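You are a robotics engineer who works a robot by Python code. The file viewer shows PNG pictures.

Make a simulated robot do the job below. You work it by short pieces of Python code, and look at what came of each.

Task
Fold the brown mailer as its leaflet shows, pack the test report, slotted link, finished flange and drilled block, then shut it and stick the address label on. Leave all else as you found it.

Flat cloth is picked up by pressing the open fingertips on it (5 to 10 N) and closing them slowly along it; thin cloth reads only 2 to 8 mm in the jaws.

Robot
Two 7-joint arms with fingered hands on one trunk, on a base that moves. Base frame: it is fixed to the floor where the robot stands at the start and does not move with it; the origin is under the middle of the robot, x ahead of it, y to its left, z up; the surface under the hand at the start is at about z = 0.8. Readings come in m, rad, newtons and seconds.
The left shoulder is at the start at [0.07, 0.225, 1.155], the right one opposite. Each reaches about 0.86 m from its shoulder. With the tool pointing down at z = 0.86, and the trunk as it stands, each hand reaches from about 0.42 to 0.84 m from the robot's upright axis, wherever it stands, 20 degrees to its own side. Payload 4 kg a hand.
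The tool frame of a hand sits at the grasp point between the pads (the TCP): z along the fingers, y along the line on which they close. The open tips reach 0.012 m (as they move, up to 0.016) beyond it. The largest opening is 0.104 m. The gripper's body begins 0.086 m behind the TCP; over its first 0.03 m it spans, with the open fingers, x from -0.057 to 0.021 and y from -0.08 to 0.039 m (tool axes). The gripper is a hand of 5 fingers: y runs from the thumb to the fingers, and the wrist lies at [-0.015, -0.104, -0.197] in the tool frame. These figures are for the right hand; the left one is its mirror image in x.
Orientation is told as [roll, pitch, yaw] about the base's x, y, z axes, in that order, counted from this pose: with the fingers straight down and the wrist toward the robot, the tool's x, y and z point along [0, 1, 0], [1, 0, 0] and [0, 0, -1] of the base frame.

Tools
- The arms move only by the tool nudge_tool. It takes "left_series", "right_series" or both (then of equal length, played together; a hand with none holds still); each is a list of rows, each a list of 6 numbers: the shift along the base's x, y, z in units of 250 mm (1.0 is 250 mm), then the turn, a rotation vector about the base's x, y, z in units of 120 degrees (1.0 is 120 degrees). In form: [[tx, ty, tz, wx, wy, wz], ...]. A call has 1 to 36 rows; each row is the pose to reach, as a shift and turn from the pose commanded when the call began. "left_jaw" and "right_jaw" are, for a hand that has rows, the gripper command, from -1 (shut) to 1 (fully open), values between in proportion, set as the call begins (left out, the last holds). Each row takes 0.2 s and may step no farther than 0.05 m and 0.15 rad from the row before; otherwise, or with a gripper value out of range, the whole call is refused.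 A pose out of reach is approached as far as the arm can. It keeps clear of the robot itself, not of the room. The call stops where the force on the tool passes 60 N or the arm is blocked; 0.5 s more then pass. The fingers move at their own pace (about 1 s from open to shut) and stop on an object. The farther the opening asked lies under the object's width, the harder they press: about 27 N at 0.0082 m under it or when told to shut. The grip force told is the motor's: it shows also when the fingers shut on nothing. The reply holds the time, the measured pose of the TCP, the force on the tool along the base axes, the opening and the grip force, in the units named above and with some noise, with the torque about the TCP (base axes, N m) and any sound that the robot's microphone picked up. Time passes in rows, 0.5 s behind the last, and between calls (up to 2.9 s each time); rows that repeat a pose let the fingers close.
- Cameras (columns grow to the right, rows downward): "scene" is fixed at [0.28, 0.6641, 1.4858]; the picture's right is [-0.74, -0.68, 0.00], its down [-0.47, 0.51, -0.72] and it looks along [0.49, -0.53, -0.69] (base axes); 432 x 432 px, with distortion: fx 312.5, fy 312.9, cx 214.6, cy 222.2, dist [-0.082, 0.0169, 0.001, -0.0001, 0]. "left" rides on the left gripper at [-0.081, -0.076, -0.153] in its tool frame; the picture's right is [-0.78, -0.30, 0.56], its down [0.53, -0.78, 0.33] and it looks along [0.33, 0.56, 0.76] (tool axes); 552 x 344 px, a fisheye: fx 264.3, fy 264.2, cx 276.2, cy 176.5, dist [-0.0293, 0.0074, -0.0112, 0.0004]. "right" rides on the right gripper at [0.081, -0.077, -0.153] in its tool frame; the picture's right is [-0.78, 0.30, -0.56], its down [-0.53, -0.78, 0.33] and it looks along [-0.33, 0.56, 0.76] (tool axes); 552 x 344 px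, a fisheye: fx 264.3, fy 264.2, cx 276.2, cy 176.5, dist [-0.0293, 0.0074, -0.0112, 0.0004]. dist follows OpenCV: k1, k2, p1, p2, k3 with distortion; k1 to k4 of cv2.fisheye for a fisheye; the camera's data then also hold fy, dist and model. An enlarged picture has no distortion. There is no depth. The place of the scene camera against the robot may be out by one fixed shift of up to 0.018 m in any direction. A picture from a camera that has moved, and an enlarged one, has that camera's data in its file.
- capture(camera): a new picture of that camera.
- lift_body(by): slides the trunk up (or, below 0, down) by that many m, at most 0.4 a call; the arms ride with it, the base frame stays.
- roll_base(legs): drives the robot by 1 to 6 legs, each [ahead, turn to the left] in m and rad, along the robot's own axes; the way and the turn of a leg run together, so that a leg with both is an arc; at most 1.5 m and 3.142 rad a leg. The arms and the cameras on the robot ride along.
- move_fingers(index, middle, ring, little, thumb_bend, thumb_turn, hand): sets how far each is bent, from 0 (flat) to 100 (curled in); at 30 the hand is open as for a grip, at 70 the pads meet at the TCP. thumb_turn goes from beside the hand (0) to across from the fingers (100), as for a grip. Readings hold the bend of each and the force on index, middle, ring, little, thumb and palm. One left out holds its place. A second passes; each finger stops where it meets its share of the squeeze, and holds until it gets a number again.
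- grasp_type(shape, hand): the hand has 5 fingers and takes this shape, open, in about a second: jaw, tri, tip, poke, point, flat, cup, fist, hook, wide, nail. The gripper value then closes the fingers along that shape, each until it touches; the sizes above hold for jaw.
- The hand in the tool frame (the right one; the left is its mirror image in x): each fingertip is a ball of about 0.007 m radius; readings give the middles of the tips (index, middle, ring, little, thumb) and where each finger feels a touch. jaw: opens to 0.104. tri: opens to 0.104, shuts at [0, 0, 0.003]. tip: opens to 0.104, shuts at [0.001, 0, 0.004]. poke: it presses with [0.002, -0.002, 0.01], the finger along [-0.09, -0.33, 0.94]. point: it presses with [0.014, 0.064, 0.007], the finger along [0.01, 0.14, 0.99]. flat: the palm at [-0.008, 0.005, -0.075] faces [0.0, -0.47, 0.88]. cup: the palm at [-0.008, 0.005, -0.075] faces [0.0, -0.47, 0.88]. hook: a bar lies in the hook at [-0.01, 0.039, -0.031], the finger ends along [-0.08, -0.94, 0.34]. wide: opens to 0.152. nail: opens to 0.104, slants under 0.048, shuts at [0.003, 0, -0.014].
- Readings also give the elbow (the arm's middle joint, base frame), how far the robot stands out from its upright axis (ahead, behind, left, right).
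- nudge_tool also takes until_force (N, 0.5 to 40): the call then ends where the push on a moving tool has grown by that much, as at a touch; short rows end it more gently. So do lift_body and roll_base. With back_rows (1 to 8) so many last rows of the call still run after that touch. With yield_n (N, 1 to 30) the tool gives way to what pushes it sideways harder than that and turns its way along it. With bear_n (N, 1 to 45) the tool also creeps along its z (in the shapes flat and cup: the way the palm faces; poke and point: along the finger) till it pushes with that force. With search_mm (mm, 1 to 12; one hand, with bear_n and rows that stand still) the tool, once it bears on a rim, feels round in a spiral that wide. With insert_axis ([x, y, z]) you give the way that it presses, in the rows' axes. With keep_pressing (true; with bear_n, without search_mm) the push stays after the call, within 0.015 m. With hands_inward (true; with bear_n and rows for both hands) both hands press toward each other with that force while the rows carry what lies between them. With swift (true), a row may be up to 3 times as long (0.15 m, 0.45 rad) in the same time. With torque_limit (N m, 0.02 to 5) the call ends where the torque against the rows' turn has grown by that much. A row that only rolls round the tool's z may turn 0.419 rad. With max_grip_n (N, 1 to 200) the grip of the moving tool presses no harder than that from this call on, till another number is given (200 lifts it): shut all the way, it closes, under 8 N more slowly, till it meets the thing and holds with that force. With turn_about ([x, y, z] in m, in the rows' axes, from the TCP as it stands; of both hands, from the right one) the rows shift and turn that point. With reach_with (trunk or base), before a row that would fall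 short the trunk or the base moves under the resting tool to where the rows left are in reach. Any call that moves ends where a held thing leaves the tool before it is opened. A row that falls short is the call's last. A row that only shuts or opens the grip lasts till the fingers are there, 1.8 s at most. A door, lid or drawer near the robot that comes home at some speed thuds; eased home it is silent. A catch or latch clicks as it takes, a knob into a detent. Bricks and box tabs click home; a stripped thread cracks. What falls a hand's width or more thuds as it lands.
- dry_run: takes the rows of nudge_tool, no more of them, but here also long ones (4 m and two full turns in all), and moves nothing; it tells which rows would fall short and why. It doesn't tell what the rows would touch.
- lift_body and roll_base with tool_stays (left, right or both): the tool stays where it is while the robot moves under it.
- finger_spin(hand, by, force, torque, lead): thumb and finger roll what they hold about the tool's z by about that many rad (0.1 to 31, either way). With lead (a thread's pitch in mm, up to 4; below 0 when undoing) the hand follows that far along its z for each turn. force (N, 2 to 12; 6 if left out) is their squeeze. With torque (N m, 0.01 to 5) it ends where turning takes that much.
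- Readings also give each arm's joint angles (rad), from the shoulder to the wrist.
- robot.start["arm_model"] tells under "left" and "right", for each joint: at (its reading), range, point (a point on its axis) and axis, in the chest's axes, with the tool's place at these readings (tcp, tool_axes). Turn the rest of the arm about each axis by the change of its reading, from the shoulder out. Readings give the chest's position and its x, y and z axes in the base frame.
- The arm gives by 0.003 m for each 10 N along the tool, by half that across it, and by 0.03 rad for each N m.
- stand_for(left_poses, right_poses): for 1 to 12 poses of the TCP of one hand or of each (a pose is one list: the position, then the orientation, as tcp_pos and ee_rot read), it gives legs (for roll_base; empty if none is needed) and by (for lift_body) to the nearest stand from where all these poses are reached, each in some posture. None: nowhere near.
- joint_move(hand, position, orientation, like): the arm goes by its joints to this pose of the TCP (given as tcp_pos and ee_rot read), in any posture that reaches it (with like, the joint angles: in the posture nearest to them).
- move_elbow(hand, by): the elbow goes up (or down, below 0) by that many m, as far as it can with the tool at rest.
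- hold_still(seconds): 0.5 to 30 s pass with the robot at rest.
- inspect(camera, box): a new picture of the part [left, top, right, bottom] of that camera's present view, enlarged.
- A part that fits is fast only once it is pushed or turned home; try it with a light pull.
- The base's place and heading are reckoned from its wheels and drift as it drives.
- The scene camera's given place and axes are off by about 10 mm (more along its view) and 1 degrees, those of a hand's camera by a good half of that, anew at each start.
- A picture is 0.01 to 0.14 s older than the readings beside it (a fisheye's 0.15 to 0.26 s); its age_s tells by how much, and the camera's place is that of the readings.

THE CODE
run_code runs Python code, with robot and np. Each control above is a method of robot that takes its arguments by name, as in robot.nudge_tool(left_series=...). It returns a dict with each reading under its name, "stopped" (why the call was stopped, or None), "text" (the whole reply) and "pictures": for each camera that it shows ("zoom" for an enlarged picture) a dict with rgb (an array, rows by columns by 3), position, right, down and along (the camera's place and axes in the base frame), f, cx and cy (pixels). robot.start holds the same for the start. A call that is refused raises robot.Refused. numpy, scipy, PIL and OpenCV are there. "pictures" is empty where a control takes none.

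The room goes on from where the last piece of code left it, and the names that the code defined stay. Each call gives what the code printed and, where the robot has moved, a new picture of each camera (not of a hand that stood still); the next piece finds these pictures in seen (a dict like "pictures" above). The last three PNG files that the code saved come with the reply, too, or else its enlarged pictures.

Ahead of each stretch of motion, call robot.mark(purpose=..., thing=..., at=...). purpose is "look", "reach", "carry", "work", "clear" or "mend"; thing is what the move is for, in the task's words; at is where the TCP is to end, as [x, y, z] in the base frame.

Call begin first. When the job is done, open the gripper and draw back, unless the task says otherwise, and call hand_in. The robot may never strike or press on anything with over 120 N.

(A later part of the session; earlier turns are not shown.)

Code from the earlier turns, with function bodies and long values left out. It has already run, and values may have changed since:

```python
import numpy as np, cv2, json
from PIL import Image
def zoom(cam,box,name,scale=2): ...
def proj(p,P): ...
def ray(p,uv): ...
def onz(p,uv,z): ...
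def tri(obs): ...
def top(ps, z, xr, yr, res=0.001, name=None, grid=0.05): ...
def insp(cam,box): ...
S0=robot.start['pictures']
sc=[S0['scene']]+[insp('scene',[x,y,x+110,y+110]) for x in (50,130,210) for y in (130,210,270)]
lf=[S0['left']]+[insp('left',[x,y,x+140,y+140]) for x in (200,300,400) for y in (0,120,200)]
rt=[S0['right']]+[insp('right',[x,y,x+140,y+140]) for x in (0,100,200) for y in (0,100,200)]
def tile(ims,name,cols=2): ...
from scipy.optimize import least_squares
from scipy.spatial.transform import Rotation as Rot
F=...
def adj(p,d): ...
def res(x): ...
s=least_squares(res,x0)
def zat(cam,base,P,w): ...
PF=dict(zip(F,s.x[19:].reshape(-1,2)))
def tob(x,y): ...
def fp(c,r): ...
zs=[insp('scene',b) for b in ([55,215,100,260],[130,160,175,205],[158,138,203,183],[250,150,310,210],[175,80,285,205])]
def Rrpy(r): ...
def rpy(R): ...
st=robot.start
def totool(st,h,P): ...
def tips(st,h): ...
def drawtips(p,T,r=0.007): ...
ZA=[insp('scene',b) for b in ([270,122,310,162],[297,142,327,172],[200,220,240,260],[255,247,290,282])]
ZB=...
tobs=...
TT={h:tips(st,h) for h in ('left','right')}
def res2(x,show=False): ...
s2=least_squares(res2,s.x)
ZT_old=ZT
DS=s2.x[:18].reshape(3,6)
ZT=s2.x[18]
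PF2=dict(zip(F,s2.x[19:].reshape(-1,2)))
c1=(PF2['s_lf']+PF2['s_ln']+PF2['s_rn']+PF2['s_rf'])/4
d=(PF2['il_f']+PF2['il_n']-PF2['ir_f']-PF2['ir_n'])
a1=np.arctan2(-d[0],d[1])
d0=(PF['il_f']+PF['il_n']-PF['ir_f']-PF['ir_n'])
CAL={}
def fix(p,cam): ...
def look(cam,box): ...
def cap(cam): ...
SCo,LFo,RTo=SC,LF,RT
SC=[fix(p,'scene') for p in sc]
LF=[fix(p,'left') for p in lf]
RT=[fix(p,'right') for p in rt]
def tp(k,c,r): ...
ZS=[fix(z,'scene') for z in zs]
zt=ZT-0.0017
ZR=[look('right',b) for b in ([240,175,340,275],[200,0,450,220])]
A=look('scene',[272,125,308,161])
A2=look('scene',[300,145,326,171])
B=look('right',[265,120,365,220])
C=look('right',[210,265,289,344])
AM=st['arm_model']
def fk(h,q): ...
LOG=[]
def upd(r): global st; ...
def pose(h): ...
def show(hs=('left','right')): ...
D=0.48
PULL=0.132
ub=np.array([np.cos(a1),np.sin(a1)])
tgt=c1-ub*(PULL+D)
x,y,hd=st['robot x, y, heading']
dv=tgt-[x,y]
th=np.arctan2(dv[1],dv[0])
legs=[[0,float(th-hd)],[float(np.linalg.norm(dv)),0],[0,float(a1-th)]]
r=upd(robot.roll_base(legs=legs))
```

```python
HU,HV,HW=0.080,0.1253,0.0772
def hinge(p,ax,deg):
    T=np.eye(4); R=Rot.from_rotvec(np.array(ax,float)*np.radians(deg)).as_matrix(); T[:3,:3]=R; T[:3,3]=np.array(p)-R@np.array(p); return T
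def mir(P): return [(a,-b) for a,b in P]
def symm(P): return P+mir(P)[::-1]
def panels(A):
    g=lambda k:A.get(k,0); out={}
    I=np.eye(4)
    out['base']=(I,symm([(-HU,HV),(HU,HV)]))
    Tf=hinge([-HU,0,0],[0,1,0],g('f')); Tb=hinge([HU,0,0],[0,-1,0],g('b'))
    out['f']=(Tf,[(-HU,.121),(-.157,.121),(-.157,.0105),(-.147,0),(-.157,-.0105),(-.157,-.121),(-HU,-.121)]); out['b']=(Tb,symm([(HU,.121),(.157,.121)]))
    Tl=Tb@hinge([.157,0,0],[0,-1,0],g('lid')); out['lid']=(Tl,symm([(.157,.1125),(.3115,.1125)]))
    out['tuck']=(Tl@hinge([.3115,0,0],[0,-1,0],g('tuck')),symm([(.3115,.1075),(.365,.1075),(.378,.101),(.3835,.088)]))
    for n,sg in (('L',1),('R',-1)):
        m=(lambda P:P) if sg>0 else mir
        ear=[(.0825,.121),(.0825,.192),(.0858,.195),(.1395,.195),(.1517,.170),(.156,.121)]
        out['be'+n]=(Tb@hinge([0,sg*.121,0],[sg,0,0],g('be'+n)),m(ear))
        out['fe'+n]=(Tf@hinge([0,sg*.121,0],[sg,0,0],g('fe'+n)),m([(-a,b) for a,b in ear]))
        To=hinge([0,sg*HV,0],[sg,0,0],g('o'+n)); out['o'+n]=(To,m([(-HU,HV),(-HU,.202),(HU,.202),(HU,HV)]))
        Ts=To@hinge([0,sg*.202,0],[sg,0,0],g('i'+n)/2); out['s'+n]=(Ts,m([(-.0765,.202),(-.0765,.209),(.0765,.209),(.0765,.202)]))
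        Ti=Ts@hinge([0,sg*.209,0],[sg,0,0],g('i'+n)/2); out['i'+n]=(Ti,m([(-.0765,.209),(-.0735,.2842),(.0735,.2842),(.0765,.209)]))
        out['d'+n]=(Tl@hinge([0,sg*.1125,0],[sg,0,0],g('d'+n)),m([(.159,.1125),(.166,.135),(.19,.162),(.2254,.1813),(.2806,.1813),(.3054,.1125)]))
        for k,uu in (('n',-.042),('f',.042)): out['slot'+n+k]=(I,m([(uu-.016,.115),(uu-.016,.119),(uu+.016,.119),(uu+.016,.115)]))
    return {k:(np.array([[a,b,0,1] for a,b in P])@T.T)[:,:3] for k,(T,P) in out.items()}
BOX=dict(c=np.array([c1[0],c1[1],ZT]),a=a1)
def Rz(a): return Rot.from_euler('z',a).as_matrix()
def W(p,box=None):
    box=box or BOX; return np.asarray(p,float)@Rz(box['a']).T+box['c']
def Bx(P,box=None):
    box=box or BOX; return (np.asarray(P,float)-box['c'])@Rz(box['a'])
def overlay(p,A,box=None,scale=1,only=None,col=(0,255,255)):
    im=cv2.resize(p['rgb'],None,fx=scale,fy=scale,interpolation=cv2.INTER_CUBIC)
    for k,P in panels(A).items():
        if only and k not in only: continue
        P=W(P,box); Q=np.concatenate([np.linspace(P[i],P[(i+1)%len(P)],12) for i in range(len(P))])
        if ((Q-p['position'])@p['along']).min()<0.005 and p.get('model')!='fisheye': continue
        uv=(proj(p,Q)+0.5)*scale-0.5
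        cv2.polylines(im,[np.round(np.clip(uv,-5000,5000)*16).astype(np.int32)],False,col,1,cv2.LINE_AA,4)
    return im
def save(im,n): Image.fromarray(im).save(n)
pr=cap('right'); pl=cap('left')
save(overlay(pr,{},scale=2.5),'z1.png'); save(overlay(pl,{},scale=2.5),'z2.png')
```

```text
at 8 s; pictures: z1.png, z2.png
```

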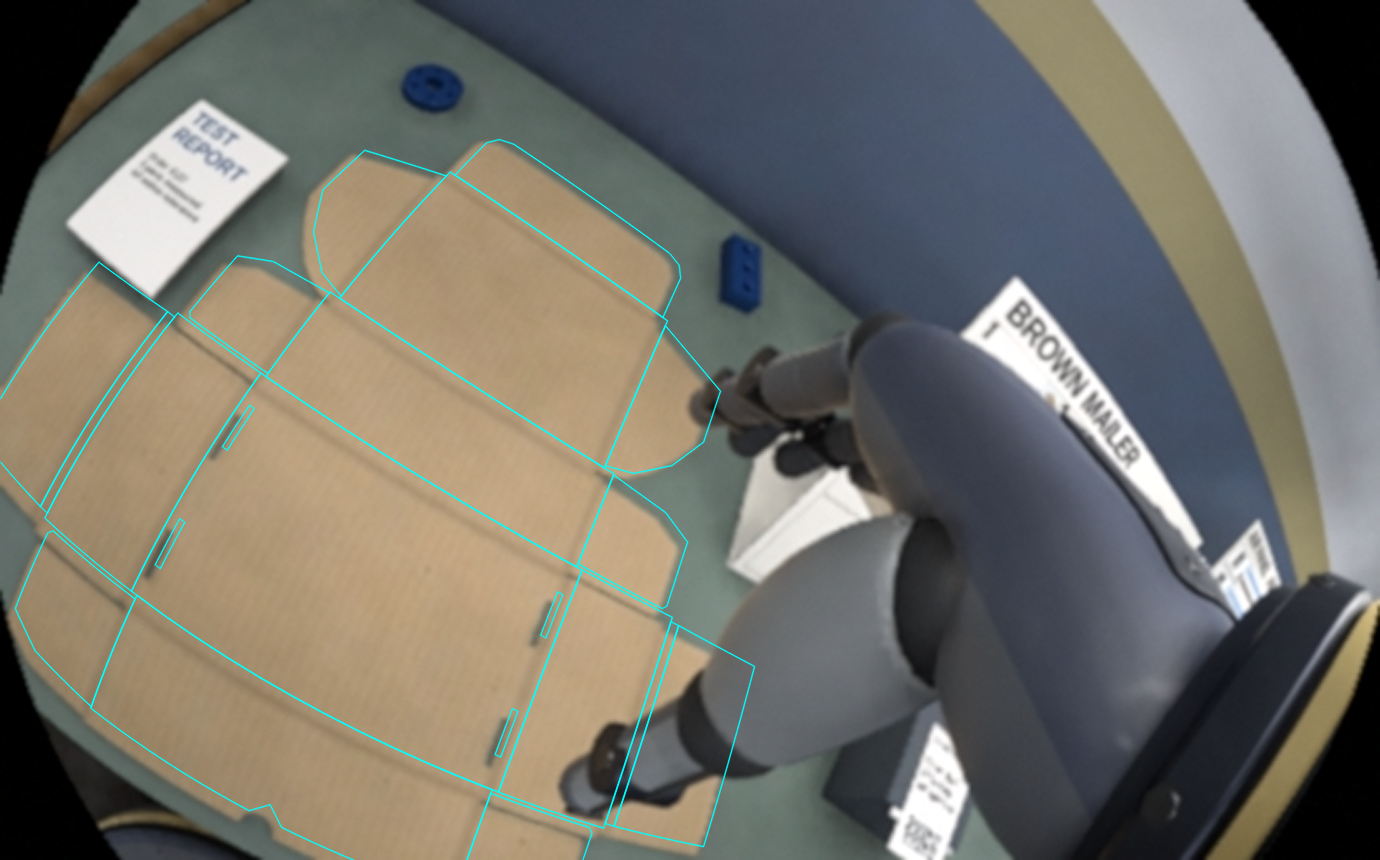

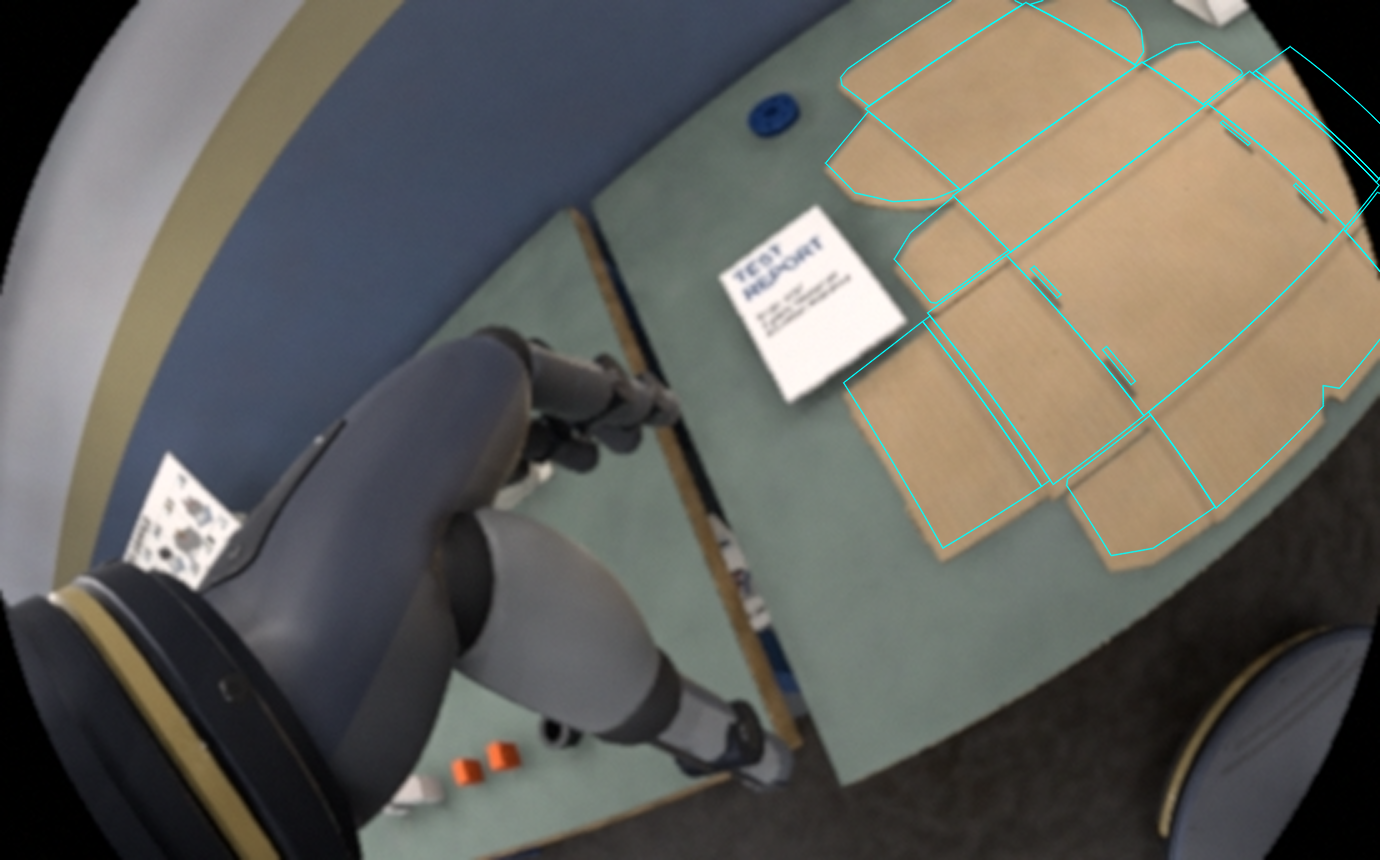

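```python
def patch(p,P,half=0.016,res=0.0004):
    g=np.arange(half,-half-1e-9,-res); X,Y=np.meshgrid(P[0]+g,P[1]+g,indexing='ij')
    uv=proj(p,np.stack([X,Y,np.full_like(X,P[2])],-1)).astype(np.float32)
    return cv2.remap(p['rgb'],uv[...,0],uv[...,1],cv2.INTER_LINEAR).astype(np.float32),uv
def feat(im): 
    f=(im[...,0]-im[...,2])/(im.sum(-1)+20); return cv2.GaussianBlur(f,(0,0),1.5)
def best(ps,P):
    for p in ps[::-1]:
        uv=proj(p,P); h,w=p['rgb'].shape[:2]
        if 45<uv[0]<w-45 and 45<uv[1]<h-45: return p
    return ps[0]
FB={'s_lf':(.042,.117),'s_ln':(-.042,.117),'s_rn':(-.042,-.117),'s_rf':(.042,-.117),'df_l':(.2806,.1813),'df_r':(.2806,-.1813),'il_n':(-.0735,.2842),'ear_ln':(-.1395,.195),'ear_lf':(.1395,.195),'ear_rf':(.1395,-.195),'notch':(-.15,0),'tuck_l':(.378,.101),'tuck_r':(.378,-.101)}
def match(pref,pnew,P,guess=(0,0)):
    a,_=patch(pref,P,0.02); b,_=patch(pnew,P+np.array([*guess,0]),0.034)
    m=cv2.matchTemplate(feat(b),feat(a),cv2.TM_CCOEFF_NORMED); _,mx,_,loc=cv2.minMaxLoc(m)
    off=np.array([-(loc[1]-35),-(loc[0]-35),0])*0.0004
    return P+np.array([*guess,0])+off,mx
RAW=[]  # (camera index, epoch, raw picture, feature, pixel)
for k,uvb in FB.items():
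    P=W([*uvb,0]); ref=best(LF,P); out=[k]
    for j,cam,ps in ((0,'scene',sc),(1,'left',lf),(2,'right',rt)):
        fx=[fix(p,cam) for p in ps]; p=best(fx,P); raw=ps[[id(q) for q in fx].index(id(p))]
        Q,mx=match(ref,p,P); out.append((cam,round(mx,2),((Q-P)[:2]*1000).round(1)))
        if mx>0.9 and np.linalg.norm(Q-P)<0.004: RAW.append((j,0,raw,k,proj(p,Q)))
    for j,cam,base in ((1,'left',pl),(2,'right',pr)):
        raw=zat(cam,base,P,80); p=fix(raw,cam); Q,mx=match(ref,p,P,(-0.006,0.003)); out.append((cam+'2',round(mx,2),((Q-P)[:2]*1000).round(1)))
        if mx>0.9: RAW.append((j,1,raw,k,proj(p,Q)))
    print(out)
save(np.zeros((8,8,3),np.uint8),'z1.png')
```

```text
['s_lf', ('scene', 0.98, array([0.4, 0.8])), ('left', 1.0, array([0., 0.])), ('right', 0.85, array([-2. , -1.6])), ('left2', 0.99, array([-9.6,  5.4])), ('right2', 0.99, array([-10. ,   2.2]))]
['s_ln', ('scene', 0.98, array([0. , 0.4])), ('left', 1.0, array([0., 0.])), ('right', 0.82, array([ 4.4, -0.8])), ('left2', 0.99, array([-9.2,  5. ])), ('right2', 0.99, array([-10. ,   1.8]))]
['s_rn', ('scene', 0.88, array([-0.4,  0.4])), ('left', 1.0, array([0., 0.])), ('right', 0.88, array([ 0.4, -0.8])), ('left2', 0.96, array([-9.2,  5. ])), ('right2', 0.96, array([-8.8,  1.8]))]
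['s_rf', ('scene', 0.39, array([-13.2, -12. ])), ('left', 1.0, array([0., 0.])), ('right', 0.75, array([ 2.4, -1.2])), ('left2', 0.85, array([-9.2,  4.6])), ('right2', 0.73, array([-6.8,  1.8]))]
['df_l', ('scene', 1.0, array([0.4, 1.2])), ('left', 1.0, array([0., 0.])), ('right', 0.98, array([2.8, 2.4])), ('left2', 0.99, array([-10.4,   5. ])), ('right2', 0.99, array([-11.6,   3. ]))]
['df_r', ('scene', 0.99, array([-1.2,  0.8])), ('left', 1.0, array([0., 0.])), ('right', 0.98, array([-2.4,  0.4])), ('left2', 0.98, array([-10.8,   5.4])), ('right2', 0.68, array([-10.4,  17. ]))]
['il_n', ('scene', 0.92, array([ 0. , -5.2])), ('left', 1.0, array([0., 0.])), ('right', 0.0, array([14., 14.])), ('left2', 0.92, array([-9.2, -1.4])), ('right2', 0.78, array([ 7.6, -4.2]))]
['ear_ln', ('scene', 1.0, array([-0.8,  0.4])), ('left', 1.0, array([0., 0.])), ('right', 0.0, array([14., 14.])), ('left2', 1.0, array([-9.6,  4.6])), ('right2', 0.99, array([-10.4,   1.4]))]
['ear_lf', ('scene', 0.86, array([ 2.8, -3.6])), ('left', 1.0, array([0., 0.])), ('right', 0.83, array([ 3.6, -2.8])), ('left2', 0.85, array([-10.,   5.])), ('right2', 0.83, array([-8.4, -3. ]))]
['ear_rf', ('scene', 0.99, array([-0.8,  0.4])), ('left', 1.0, array([0., 0.])), ('right', 0.99, array([-1.6,  0.4])), ('left2', 1.0, array([-9.6,  5. ])), ('right2', 0.98, array([-11.2,   3. ]))]
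['notch', ('scene', 1.0, array([0. , 0.4])), ('left', 1.0, array([0., 0.])), ('right', 0.99, array([ 0. , -1.2])), ('left2', 1.0, array([-9.2,  5. ])), ('right2', 1.0, array([-9.6,  1. ]))]
['tuck_l', ('scene', 1.0, array([0.8, 1.2])), ('left', 1.0, array([0., 0.])), ('right', 1.0, array([-0.4,  0. ])), ('left2', 1.0, array([-10.,   5.])), ('right2', 0.99, array([-11.6,   3.8]))]
['tuck_r', ('scene', 1.0, array([0.8, 0.4])), ('left', 1.0, array([0., 0.])), ('right', 1.0, array([-0.8,  0. ])), ('left2', 1.0, array([-9.6,  5. ])), ('right2', 0.99, array([-10.8,   4.2]))]
at 8 s; pictures: z1.png
```

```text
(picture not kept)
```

```python
keys=list(FB); RAW2=[o for o in RAW if o[3] not in ('il_n','ear_lf','s_rf')]
def camfix(raw,j,x):
    d=x[j*6:j*6+6]
    if j==0: return adj(raw,d)
    Rc=np.stack([raw['right'],raw['down'],raw['along']],1); return adj(raw,np.concatenate([Rc@d[:3],Rc@d[3:]]))
def drift(P,d): return (np.asarray(P)-[0.6,0.25,0])@Rz(d[2]).T+[0.6+d[0],0.25+d[1],0]
def res3(x):
    z=x[18]; dr=x[19:22]; P=x[22:].reshape(-1,2); r=[]
    for j,ep,raw,k,uv in RAW2:
        q=camfix(raw,j,x); X=np.array([*P[keys.index(k)],z])
        if ep: X=drift(X,dr)
        d=ray(q,uv); e=X-q['position']; r.append((e-d*(e@d))/0.0006)
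    for j,zz,h,k,uv in tobs:
        q=camfix(zz,j,x); d=ray(q,uv); e=TT[h][k]-q['position']; r.append((e-d*(e@d))/0.001)
    r+= [x[:3]/0.012,x[3:6]/0.012,x[6:9]/0.005,x[9:12]/0.007,x[12:15]/0.005,x[15:18]/0.007,(P-P0).ravel()/0.05]
    return np.concatenate(r)
P0=np.array([W([*FB[k],0])[:2] for k in keys])
x0=np.concatenate([DS[0],*CAL['left'],*CAL['right'],[ZT,-0.01,0.004,0],P0.ravel()])
s3=least_squares(res3,x0); X3=s3.x
print(s3.cost,len(s3.fun),X3[:18].reshape(3,6).round(4),X3[18:22].round(4),np.sqrt(np.diag(np.linalg.inv(s3.jac.T@s3.jac)))[18:22].round(4))
use=[keys.index(k) for k in keys if k not in ('il_n','ear_lf','s_rf')]
Pn=drift(np.c_[X3[22:].reshape(-1,2),np.zeros(len(keys))],X3[19:22])[use,:2]; Pm=np.array([FB[k] for k in keys])[use]
f=least_squares(lambda y:((Pm*y[3])@Rz(y[2])[:2,:2].T+y[:2]-Pn).ravel(),[.66,.25,.08,1]); print(f.x,np.abs(f.fun).max())
```

```text
35.688200588482495 227 [[-0.0084  0.0126  0.0234 -0.016   0.0026 -0.0018]
 [-0.0027 -0.0051 -0.0018 -0.0073  0.0051 -0.0016]
 [ 0.0041 -0.0025  0.0126  0.0046  0.0046 -0.013 ]] [ 0.8003 -0.0096  0.002   0.0033] [0.0014 0.0005 0.0007 0.0012]
[0.6599465  0.25442801 0.08362825 1.0024377 ] 0.0013319201310838524
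at 8 s; pictures: none, as the robot has not moved
```

```python
from scipy.spatial.transform import Slerp
from scipy.ndimage import gaussian_filter1d
CAL={'left':(X3[6:9],X3[9:12]),'right':(X3[12:15],X3[15:18])}
DS[0]=X3[:6]; DRIFT=X3[19:22].copy()
def fix(p,cam):
    if cam=='scene':
        q=adj(p,DS[0]); q['position']=drift(q['position'],DRIFT)
        for k in ('right','down','along'): q[k]=Rz(DRIFT[2])@q[k]
        return q
    Rc=np.stack([p['right'],p['down'],p['along']],1)
    return adj(p,np.concatenate([Rc@CAL[cam][0],Rc@CAL[cam][1]]))
BOX=dict(c=np.array([0.6599,0.2544,0.8016]),a=0.0836); TAB=dict(c=BOX['c'].copy(),a=BOX['a'])
def ori(yaw=0,pitch=0,roll=0,box=None):  # degrees; pitch<0 tips the fingers forward; in box frame
    return Rz((box or BOX)['a'])@Rrpy(np.radians([roll,pitch,yaw]))
def at(P,R,off): return (np.asarray(P,float)-R@np.asarray(off,float),R)
CMD={h:pose(h) for h in ('left','right')}
def sync(*hs):
    for h in hs or ('left','right'): CMD[h]=pose(h)
def dense(start,wps,v,wv,smooth):
    P=[start]+list(wps)
    seg=[max(np.linalg.norm(b[0]-a[0])/v,Rot.from_matrix(b[1]@a[1].T).magnitude()/wv,1e-4) for a,b in zip(P[:-1],P[1:])]
    t=np.concatenate([[0],np.cumsum(seg)]); T=np.linspace(0,t[-1],400)
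    X=np.stack([np.interp(T,t,[p[0][i] for p in P]) for i in range(3)],1)
    Q=Slerp(t,Rot.from_matrix([p[1] for p in P]))(np.clip(T,0,t[-1])).as_quat()
    for i in range(1,len(Q)):
        if Q[i]@Q[i-1]<0: Q[i]=-Q[i]
    if smooth and len(wps)>1:
        sg=min(smooth*400/t[-1],60); Y=np.c_[X,Q]
        Y=np.concatenate([2*Y[0]-Y[:0:-1],Y,2*Y[-1]-Y[-2::-1]]); Y=gaussian_filter1d(Y,sg,axis=0)[399:799]; X,Q=Y[:,:3],Y[:,3:]
    return X,Q,t[-1]
def plan(L=None,R=None,v=0.034,wv=0.105,smooth=0.7,n=None,ease=0.25):
    Dn={h:dense(CMD[h],w,v,wv,smooth) for h,w in (('left',L),('right',R)) if w}
    n=n or max(1,int(np.ceil(max(d[2] for d in Dn.values()))))
    u=np.arange(1,n+1)/n; u=(1-ease)*u+ease*(0.5-0.5*np.cos(np.pi*u)); out={}
    for h,(X,Q,_) in Dn.items():
        Y=np.stack([np.interp(u*399,np.arange(400),c) for c in np.c_[X,Q].T],1)
        out[h]=[(y[:3],Rot.from_quat(y[3:]).as_matrix()) for y in Y]
    return out
def rows(h,poses):
    p0,Rr=CMD[h]; out=[]; prev=np.zeros(3)
    for p,R in poses:
        rv=Rot.from_matrix(R@Rr.T).as_rotvec()
        out.append([float(a) for a in np.r_[(p-p0)/0.25,rv/np.radians(120)]])
    return out
def dry(pl): 
    r=robot.dry_run(**{h+'_series':rows(h,p[-36:]) for h,p in pl.items()}); print('DRY',r['text']); return r
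def run(pl,quiet=False,**kw):
    n=len(next(iter(pl.values())))
    for i in range(0,n,36):
        part={h:p[i:i+36] for h,p in pl.items()}
        r=upd(robot.nudge_tool(**{h+'_series':rows(h,p) for h,p in part.items()},**kw))
        for h,p in part.items():
            CMD[h]=p[-1]; m=pose(h); e=np.linalg.norm(m[0]-p[-1][0]); ea=Rot.from_matrix(m[1]@p[-1][1].T).magnitude()
            if r['stopped'] or e>0.006 or ea>0.05 or 'bear_n' in kw or 'yield_n' in kw:
                if not quiet: print(h,'off by',(m[0]-p[-1][0]).round(4),round(ea,3))
                CMD[h]=m
        extra=[l for l in r['text'].split('\n') if not l.startswith(('time','left_','right_','trunk','robot x','stands','chest'))]
        if extra: print('NOTE',extra)
        if r['stopped']: break
    if not quiet: show(list(pl))
    return r
def mark(p,t,P): robot.mark(purpose=p,thing=t,at=[round(float(a),4) for a in P])
Rh=ori(25,-0.7)
print(Bx(at(W([-0.0675,-0.045,0.007]),Rh,[0,-0.059,0.0023])[0]))
hold=at(W([-0.0675,-0.040,0.007+0.008]),Rh,[0,-0.059,0.0023])
print(Bx(hold[0]+np.array(st['right_fingertips'])@Rh.T).round(4))
dry(plan(R=[hold]))
hold2=(hold[0]+Rz(BOX['a'])@[-0.132,0,0],Rh)
dry(plan(R=[hold,hold2]))
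Rl=ori(-95,8); B2=dict(c=W([-0.132,0,0]),a=BOX['a'])
dry(plan(L=[at(W([0.135,0.22,0.03],B2),Rl,[-0.014,0.10,-0.02]),at(W([0.135,0.10,0.02],B2),Rl,[-0.014,0.10,-0.02])]))
```

```text
[-0.0140573  -0.02007926  0.01002063]
[[ 0.036   0.0147  0.0156]
 [ 0.0441  0.0002  0.015 ]
 [ 0.0515 -0.0154  0.0187]
 [ 0.0562 -0.0295  0.0381]
 [-0.0673 -0.0401  0.015 ]]
DRY every row is in reach
right fingertips at the last pose, as now bent (base frame): [[0.694, 0.272, 0.819], [0.704, 0.258, 0.818], [0.712, 0.243, 0.822], [0.718, 0.229, 0.84], [0.596, 0.209, 0.818]]
DRY every row is in reach
right fingertips at the last pose, as now bent (base frame): [[0.563, 0.261, 0.819], [0.572, 0.247, 0.818], [0.581, 0.232, 0.822], [0.586, 0.218, 0.84], [0.464, 0.198, 0.818]]
DRY every row is in reach
left fingertips at the last pose, as now bent (base frame): [[0.663, 0.398, 0.806], [0.68, 0.397, 0.805], [0.697, 0.395, 0.809], [0.712, 0.395, 0.828], [0.67, 0.513, 0.824]]
at 8 s; pictures: scene
```

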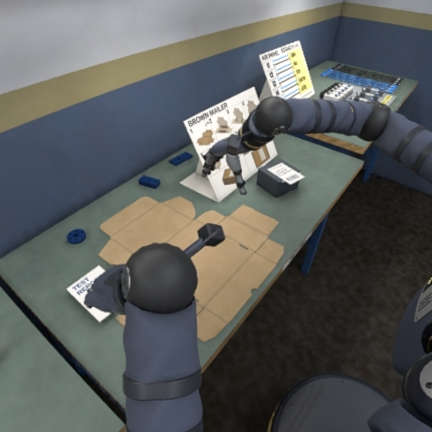

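```python
mark('reach','brown mailer',hold[0])
r=upd(robot.grasp_type(shape='point',hand='left')); print(st['left_bend'],st['left_fingertips'],st['left_finger forces'])
r=upd(robot.move_fingers(index=0,hand='left')); print(r['text'])
```

```text
[28.0, 98.0, 97.0, 97.0, 97.0, 60.0] [[-0.0136, 0.0629, -0.0011], [0.0102, -0.0068, -0.0539], [0.0247, -0.0105, -0.0579], [0.037, -0.01, -0.0624], [-0.0183, 0.0329, -0.0269]] [0.0, 0.0, 0.1, 0.1, 0.0, 0.0]
time: 10.4
left_tcp_pos: [0.5258, 0.5661, 1.059]
left_ee_rot: [-0.001, -0.001, 0.043]
left_ft_force: [0.6, 0.1, -0.2]
left_mean force: [0.11, 0.04, -0.04]
left_ft_torque: [-0.03, 0.01, 0.02]
left_opening: 0.0487
left_gripper_force: 0.0
left_shape: fingers
left_bend: [2.0, 100.0, 100.0, 100.0, 98.0, 87.0]
left_finger forces: [0.1, 0.1, 0.1, 0.0, 0.1, 0.0]
left_fingertips: [[-0.0105, 0.094, -0.0217], [0.0095, -0.0072, -0.0582], [0.0255, -0.0107, -0.0618], [0.0363, -0.01, -0.0661], [-0.0178, 0.031, -0.0265]]
left_joint angles: [0.82, 1.096, -0.269, 2.108, 1.129, -1.747, 0.606]
left_elbow: [0.2349, 0.7266, 1.0634]
right_tcp_pos: [0.6687, 0.1907, 1.0535]
right_ee_rot: [0.0, 0.002, 0.043]
right_ft_force: [0.3, -0.8, -0.6]
right_mean force: [-0.08, -0.07, -0.14]
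right_ft_torque: [0.02, -0.03, -0.01]
right_opening: 0.1035
right_gripper_force: 0.0
right_shape: jaw
right_bend: [30.0, 30.0, 30.0, 30.0, 30.0, 97.0]
right_finger forces: [0.0, 0.1, 0.0, 0.0, 0.0, 0.0]
right_fingertips: [[0.0058, 0.0579, 0.0031], [-0.0107, 0.0591, 0.0037], [-0.028, 0.0593, 0.0], [-0.0427, 0.0578, -0.0194], [-0.0002, -0.0589, 0.0023]]
right_joint angles: [1.658, 0.384, -1.393, 1.587, -2.084, 1.534, -1.976]
right_elbow: [0.4553, -0.1096, 1.1871]
trunk travel left (down, up): [-0.65, 0.29]
robot x, y, heading: [0.0563, 0.2031, 0.047]
stands out: [0.685, 0.27, 0.597, 0.399]
chest position: [0.0584, 0.203, 1.1539]
chest axes: [[0.9991, 0.0434, -0.0002], [-0.0434, 0.9991, -0.0001], [0.0002, 0.0001, 1.0]]
at 10 s; pictures: scene, left
```

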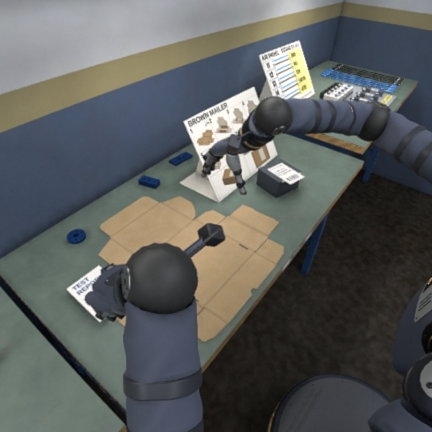

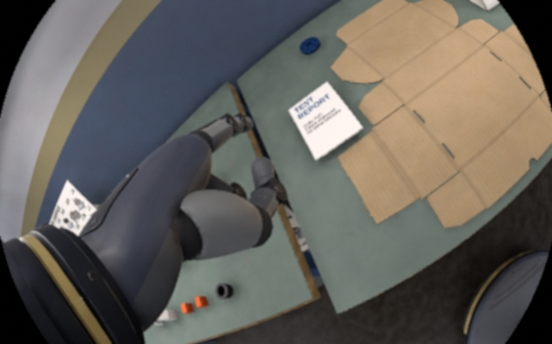

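```python
IL=np.array([-0.0105,0.094,-0.0217]); IR=IL*[-1,1,1]
sync()
Rl=ori(-95,5)
preL=at(W([0.135,0.24,0.035],B2),Rl,IL)
mark('reach','brown mailer',hold[0])
pl_=plan(L=[(preL[0]+[0,0.0,0.07],ori(-85,5)),preL],R=[(hold[0]+[0,0,0.06],Rh),hold])
dry(pl_)
run(pl_)
r=run(plan(R=[(hold[0]-[0,0,0.016],Rh)],n=4,ease=0),until_force=4)
print(Bx(tips(st,'right')).round(4))
```

```text
DRY every row is in reach
left fingertips at the last pose, as now bent (base frame): [[0.643, 0.492, 0.838], [0.665, 0.59, 0.883], [0.68, 0.592, 0.887], [0.692, 0.592, 0.891], [0.636, 0.555, 0.848]]
right fingertips at the last pose, as now bent (base frame): [[0.694, 0.272, 0.818], [0.704, 0.258, 0.817], [0.712, 0.243, 0.821], [0.718, 0.229, 0.84], [0.596, 0.209, 0.818]]
NOTE ["left joints allow a turn about the tool's z of: [0.349, -4.189]", "right joints allow a turn about the tool's z of: [2.094, -0.349]"]
t 14.3 stopped None
left [0.6544, 0.588, 0.8227] [  0.5   5.  -90. ] F [0.0, 0.5, 0.6] T [-0.01, 0.0, -0.02] ff [0.0, 0.1, 0.1, 0.1, 0.0, 0.0] op 0.0511 q [1.052, 0.586, -0.618, 0.709, 1.37, -1.682, -1.679]
right [0.647, 0.2397, 0.8207] [-0.2 -0.6 29.9] F [0.2, 0.4, 1.2] T [0.04, 0.03, 0.03] ff [0.0, 0.1, 0.1, 0.1, 0.0, 0.0] op 0.1035 q [1.285, 0.38, -1.604, 1.548, -2.344, 0.967, -2.236]
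right off by [-0.0008  0.0005  0.0091] 0.003
NOTE ["right joints allow a turn about the tool's z of: [2.094, -0.349]", "stopped in row 4 (right hand): the force on the tool changed by as much as was asked; the commanded pose now lies on the row's line, as far along as the tool got"]
t 15.6 stopped stopped in row 4 (right hand): the force on the tool changed by as much as was asked; the commanded pose now lies on the row's line, as far along as the tool got
right [0.6464, 0.2387, 0.8127] [-0.2 -0.7 29.9] F [-0.3, -0.4, 1.4] T [0.03, -0.08, 0.01] ff [0.1, 1.3, 0.1, 0.0, 0.1, 0.0] op 0.1036 q [1.272, 0.379, -1.609, 1.541, -2.361, 0.955, -2.229]
[[ 0.0353  0.0153  0.0087]
 [ 0.0433  0.0008  0.0082]
 [ 0.0508 -0.0148  0.012 ]
 [ 0.0554 -0.0288  0.0314]
 [-0.0687 -0.0403  0.008 ]]
at 16 s; pictures: scene, right, left
```

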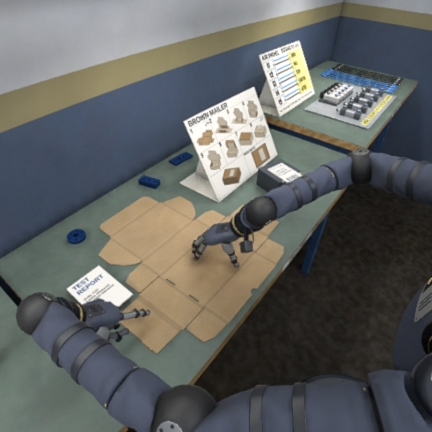

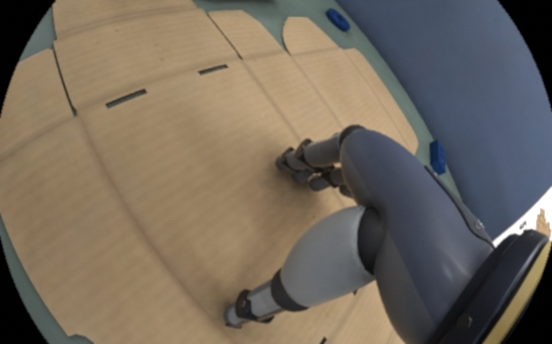

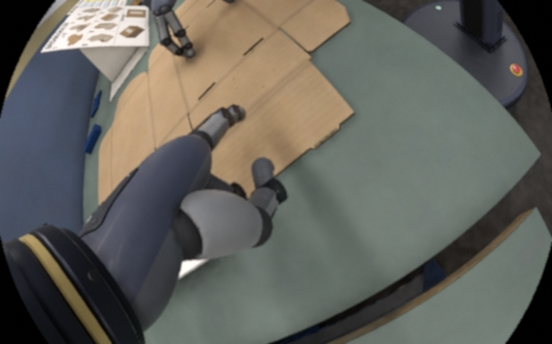

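```python
def line(im,p,P,Q,scale=1,col=(255,255,0)):
    uv=(proj(p,np.linspace(P,Q,40))+0.5)*scale-0.5
    cv2.polylines(im,[np.round(np.clip(uv,-5000,5000)*16).astype(np.int32)],False,col,1,cv2.LINE_AA,4); return im
pr=cap('right'); pl=cap('left')
ims=[]
for p in (pr,pl):
    im=overlay(p,{},scale=2); line(im,p,W([-0.1736,-0.2,-0.0016],TAB),W([-0.1736,0.38,-0.0016],TAB),2); ims.append(im)
tile(ims,'z1.png',1)
```

```text
at 16 s; pictures: z1.png
```

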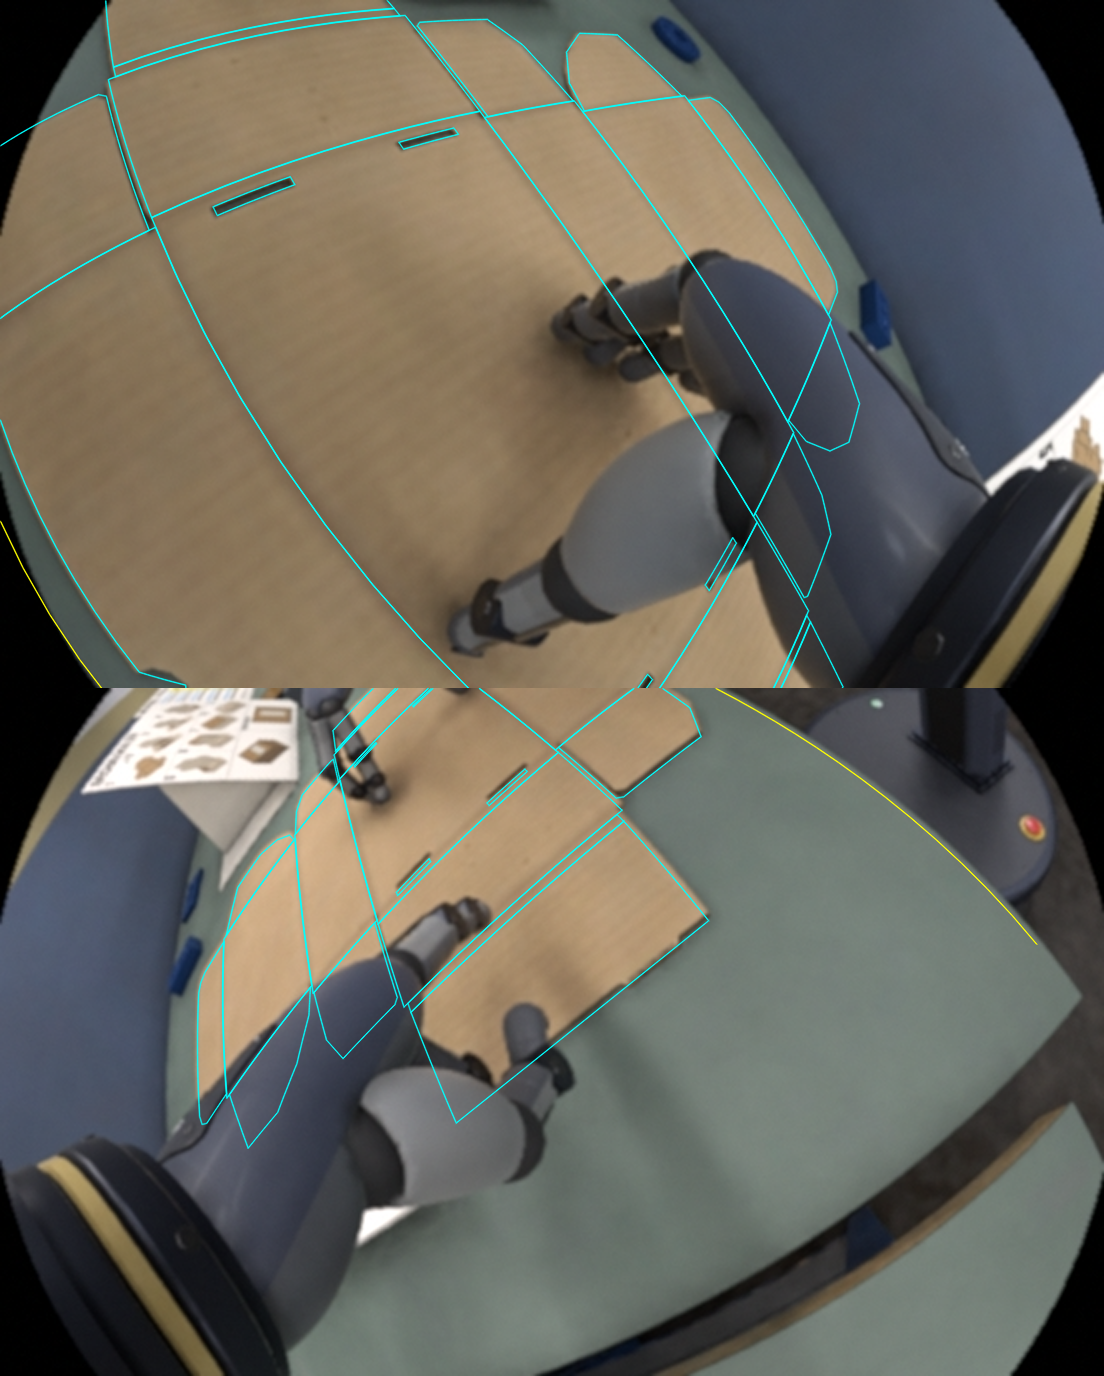

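```python
p,R=CMD['right']
U=Rz(BOX['a'])[:,0]; V=Rz(BOX['a'])[:,1]; Z=np.array([0,0,1.])
end=p-U*0.134
mark('work','brown mailer',end)
pl_=plan(R=[(end,R)],v=0.014,ease=0.6); pl_['right']=[(p,R)]*2+pl_['right']
r=run(pl_,bear_n=7,keep_pressing=True)
print(Bx(tips(st,'right'),TAB).round(4), st['right_bend'])
BOX['c']=TAB['c']-U*0.134
def views(A,cams=('right','left'),name='z1.png',scale=2,edge=False,only=None):
    ims=[]
    for c in cams:
        p=cap(c); im=overlay(p,A,scale=scale,only=only) if A is not None else cv2.resize(p['rgb'],None,fx=scale,fy=scale,interpolation=cv2.INTER_CUBIC)
        if edge: line(im,p,W([-0.175,-0.35,-0.0016],TAB),W([-0.175,0.38,-0.0016],TAB),scale)
        ims.append(im); PIC[c]=p
    tile(ims,name,1)
PIC={}
views({},edge=True)
```

```text
right off by [ 0.0042  0.0007 -0.0009] 0.022
NOTE ["right joints allow a turn about the tool's z of: [5.411, -0.698]"]
t 18.5 stopped None
right [0.5171, 0.2282, 0.8118] [-0.2 -2.  29.9] F [4.3, -0.5, 8.2] T [0.22, -0.51, -0.06] ff [0.1, 8.3, 0.0, 0.1, 0.1, 0.1] op 0.0991 q [1.183, 0.503, -1.656, 2.032, -2.639, 1.204, -1.908]
[[-0.0944  0.0156  0.0091]
 [-0.084   0.0007  0.0082]
 [-0.0789 -0.0144  0.0124]
 [-0.0747 -0.0286  0.0318]
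 [-0.1982 -0.039   0.0064]] [30.0, 29.0, 30.0, 30.0, 33.0, 97.0]
at 19 s; pictures: scene, right, z1.png
```

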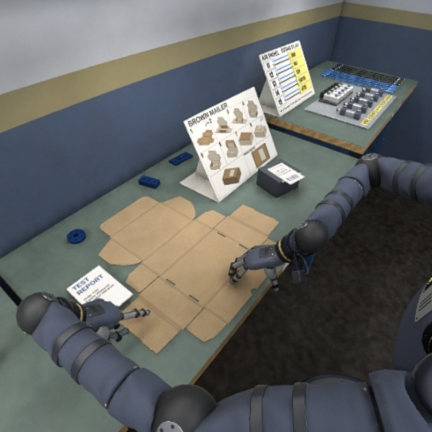

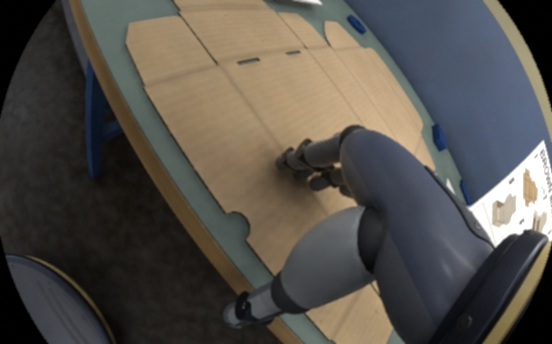

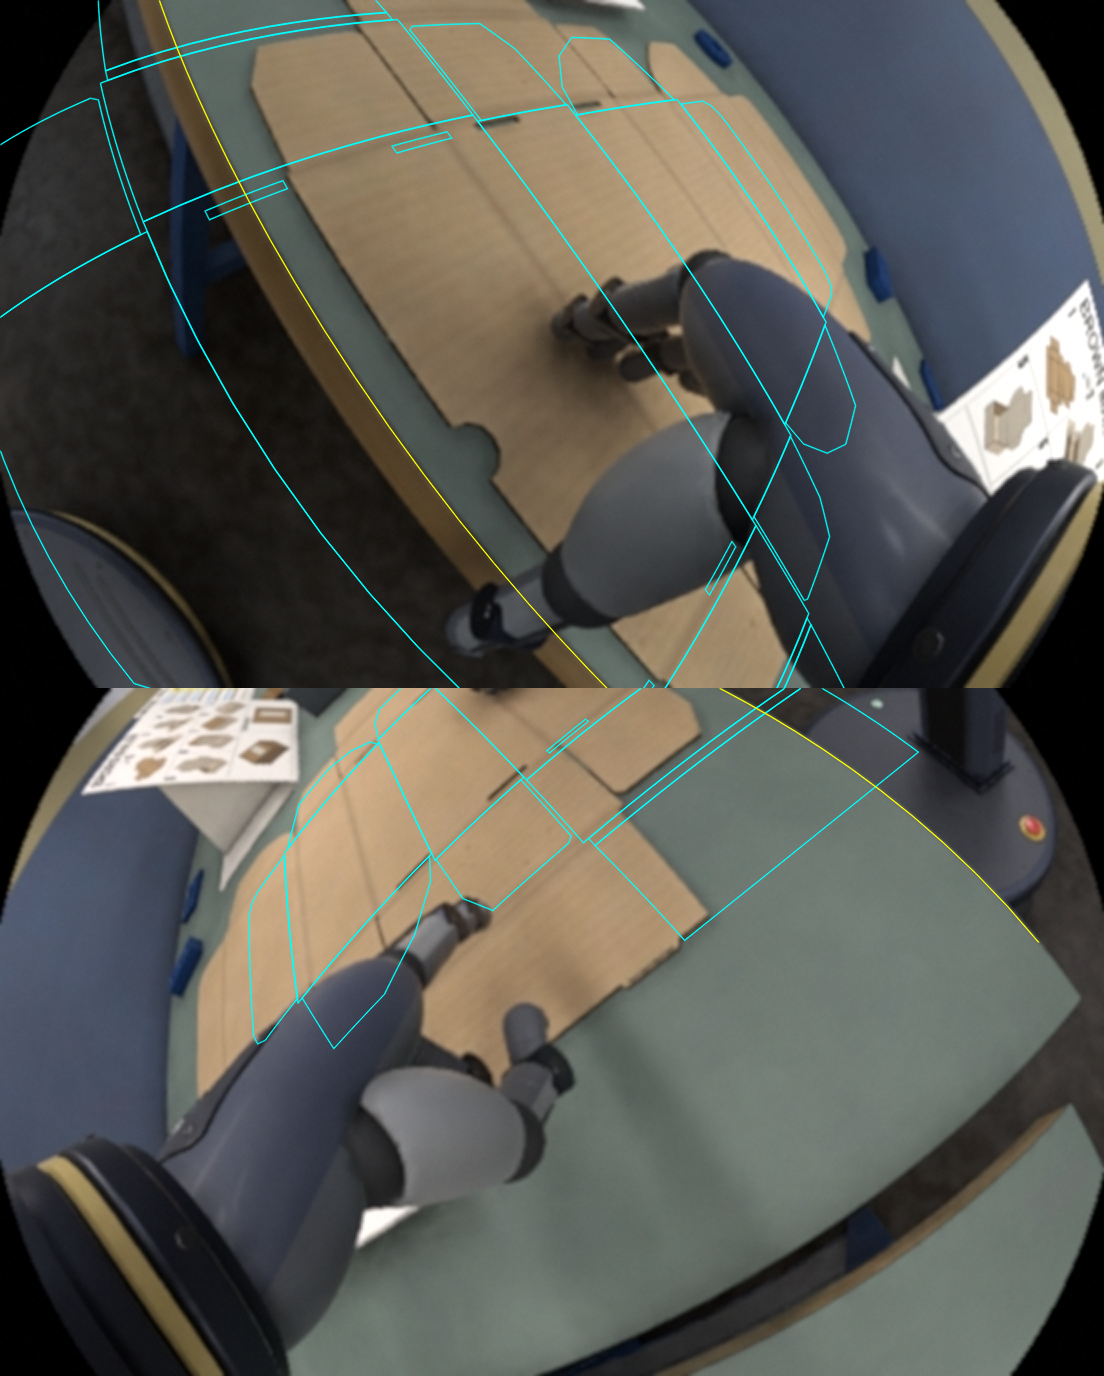

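```python
BOX['c']=TAB['c'].copy()
print(LOG[-1]['text'])
out=[]
for k in ('df_l','df_r','tuck_l','tuck_r','ear_rf','s_lf'):
    P=W([*FB[k],0]); P_old=np.array([*X3[22:].reshape(-1,2)[keys.index(k)],0.8016]); P=drift(P_old,DRIFT); P[2]=0.8016
    ref=best([fix(p,'scene') for p in sc],P); new=fix(zat('scene',fix(S0['scene'],'scene'),P,60),'scene')
    Q,mx=match(ref,new,P); print(k,round(mx,2),((Q-P)*1000).round(1))
r=upd(robot.hold_still(seconds=0.5)); show(['right']); print(st['right_mean force'])
save(look('right',[265,120,365,220])['rgb'],'z1.png')
```

```text
time: 18.5
left_tcp_pos: [0.6543, 0.5879, 0.8231]
left_ee_rot: [0.006, 0.086, -1.57]
left_ft_force: [1.2, 0.1, -0.3]
left_ft_torque: [-0.05, 0.01, 0.02]
left_opening: 0.0511
left_gripper_force: 0.1
left_shape: fingers
left_bend: [0.0, 100.0, 100.0, 100.0, 98.0, 87.0]
left_finger forces: [0.0, 0.0, 0.0, 0.1, 0.0, 0.0]
left_fingertips: [[-0.0117, 0.0967, -0.0247], [0.0095, -0.0072, -0.0582], [0.0255, -0.0107, -0.0618], [0.0363, -0.01, -0.0661], [-0.0178, 0.0299, -0.0256]]
left_joint angles: [1.052, 0.586, -0.618, 0.709, 1.37, -1.682, -1.677]
left_elbow: [0.3631, 0.6137, 1.0282]
right_tcp_pos: [0.5171, 0.2282, 0.8118]
right_ee_rot: [-0.004, -0.035, 0.521]
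right_ft_force: [4.3, -0.5, 8.2]
right_still pressing with: 7
right_ft_torque: [0.22, -0.51, -0.06]
right_opening: 0.0991
right_gripper_force: 0.2
right_shape: jaw
right_bend: [30.0, 29.0, 30.0, 30.0, 33.0, 97.0]
right_finger forces: [0.1, 8.3, 0.0, 0.1, 0.1, 0.1]
right_fingertips: [[0.0058, 0.0579, 0.0031], [-0.0121, 0.061, 0.0042], [-0.028, 0.0593, 0.0], [-0.0427, 0.0578, -0.0194], [0.0003, -0.0593, 0.0017]]
right_touch: [-, [-0.009, 0.064, 0.0104], -, -, -]
right_joint angles: [1.183, 0.503, -1.656, 2.032, -2.639, 1.204, -1.908]
right_elbow: [0.4236, -0.1489, 1.0425]
right joints allow a turn about the tool's z of: [5.411, -0.698]
trunk travel left (down, up): [-0.65, 0.29]
robot x, y, heading: [0.0563, 0.2031, 0.047]
stands out: [0.672, 0.27, 0.498, 0.429]
chest position: [0.058, 0.2029, 1.154]
chest axes: [[0.9991, 0.0434, 0.0002], [-0.0434, 0.9991, -0.0001], [-0.0002, 0.0001, 1.0]]
df_l 1.0 [-0.4 -0.4  0. ]
df_r 1.0 [-0.4  0.4  0. ]
tuck_l 1.0 [-0.4  0.   0. ]
tuck_r 1.0 [-0.8  0.   0. ]
ear_rf 1.0 [-0.4  0.4  0. ]
s_lf 0.97 [0. 0. 0.]
t 19.0 stopped None
right [0.5171, 0.228, 0.8121] [-0.2 -2.  29.9] F [2.5, -0.4, 7.4] T [0.2, -0.49, -0.08] ff [0.1, 7.9, 0.1, 0.0, 0.0, 0.0] op 0.0991 q [1.183, 0.503, -1.656, 2.032, -2.637, 1.206, -1.908]
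[3.36, 0.16, 7.62]
at 19 s; pictures: scene, z1.png
```

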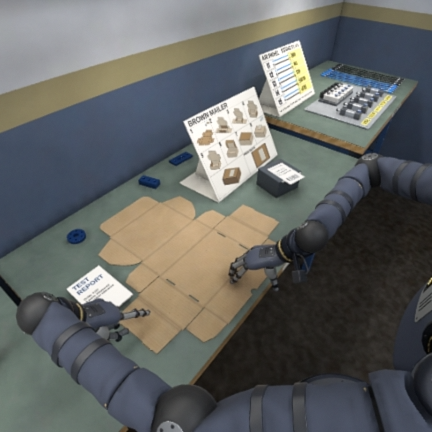

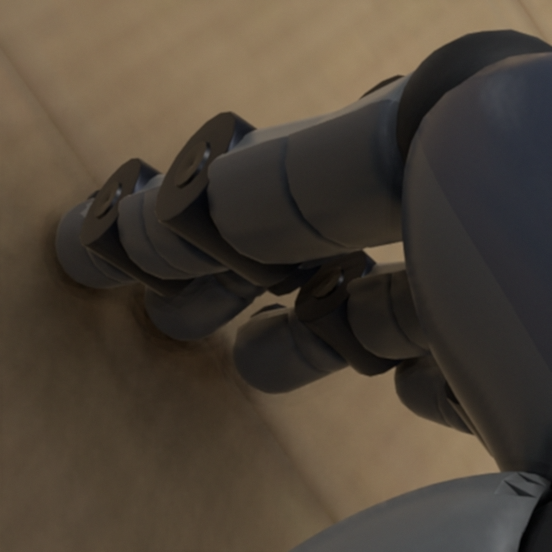

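```python
print([ (l['time'],l.get('right_touch'),l['right_fingertips'][1]) for l in LOG[-3:]])
r=robot.capture(camera='right'); print(r.keys()); print(r['text'])
ims=[look('scene',[222,252,258,288])['rgb'],look('scene',[262,270,288,296])['rgb'],look('scene',[128,300,156,328])['rgb'],look('left',[205,90,255,140])['rgb'],look('left',[240,150,300,210])['rgb'],look('right',[290,155,330,195])['rgb']]
tile(ims,'z1.png',3)
```

```text
[(15.6, [None, [-0.0083, 0.0627, 0.0107], None, None, None], [-0.0107, 0.0591, 0.0037]), (18.5, [None, [-0.009, 0.064, 0.0104], None, None, None], [-0.0121, 0.061, 0.0042]), (19.0, [None, [-0.0092, 0.0629, 0.0112], None, None, None], [-0.0115, 0.0596, 0.0039])]
dict_keys(['stopped', 'text', 'taken', 'pictures'])
taken
at 19 s; pictures: z1.png
```

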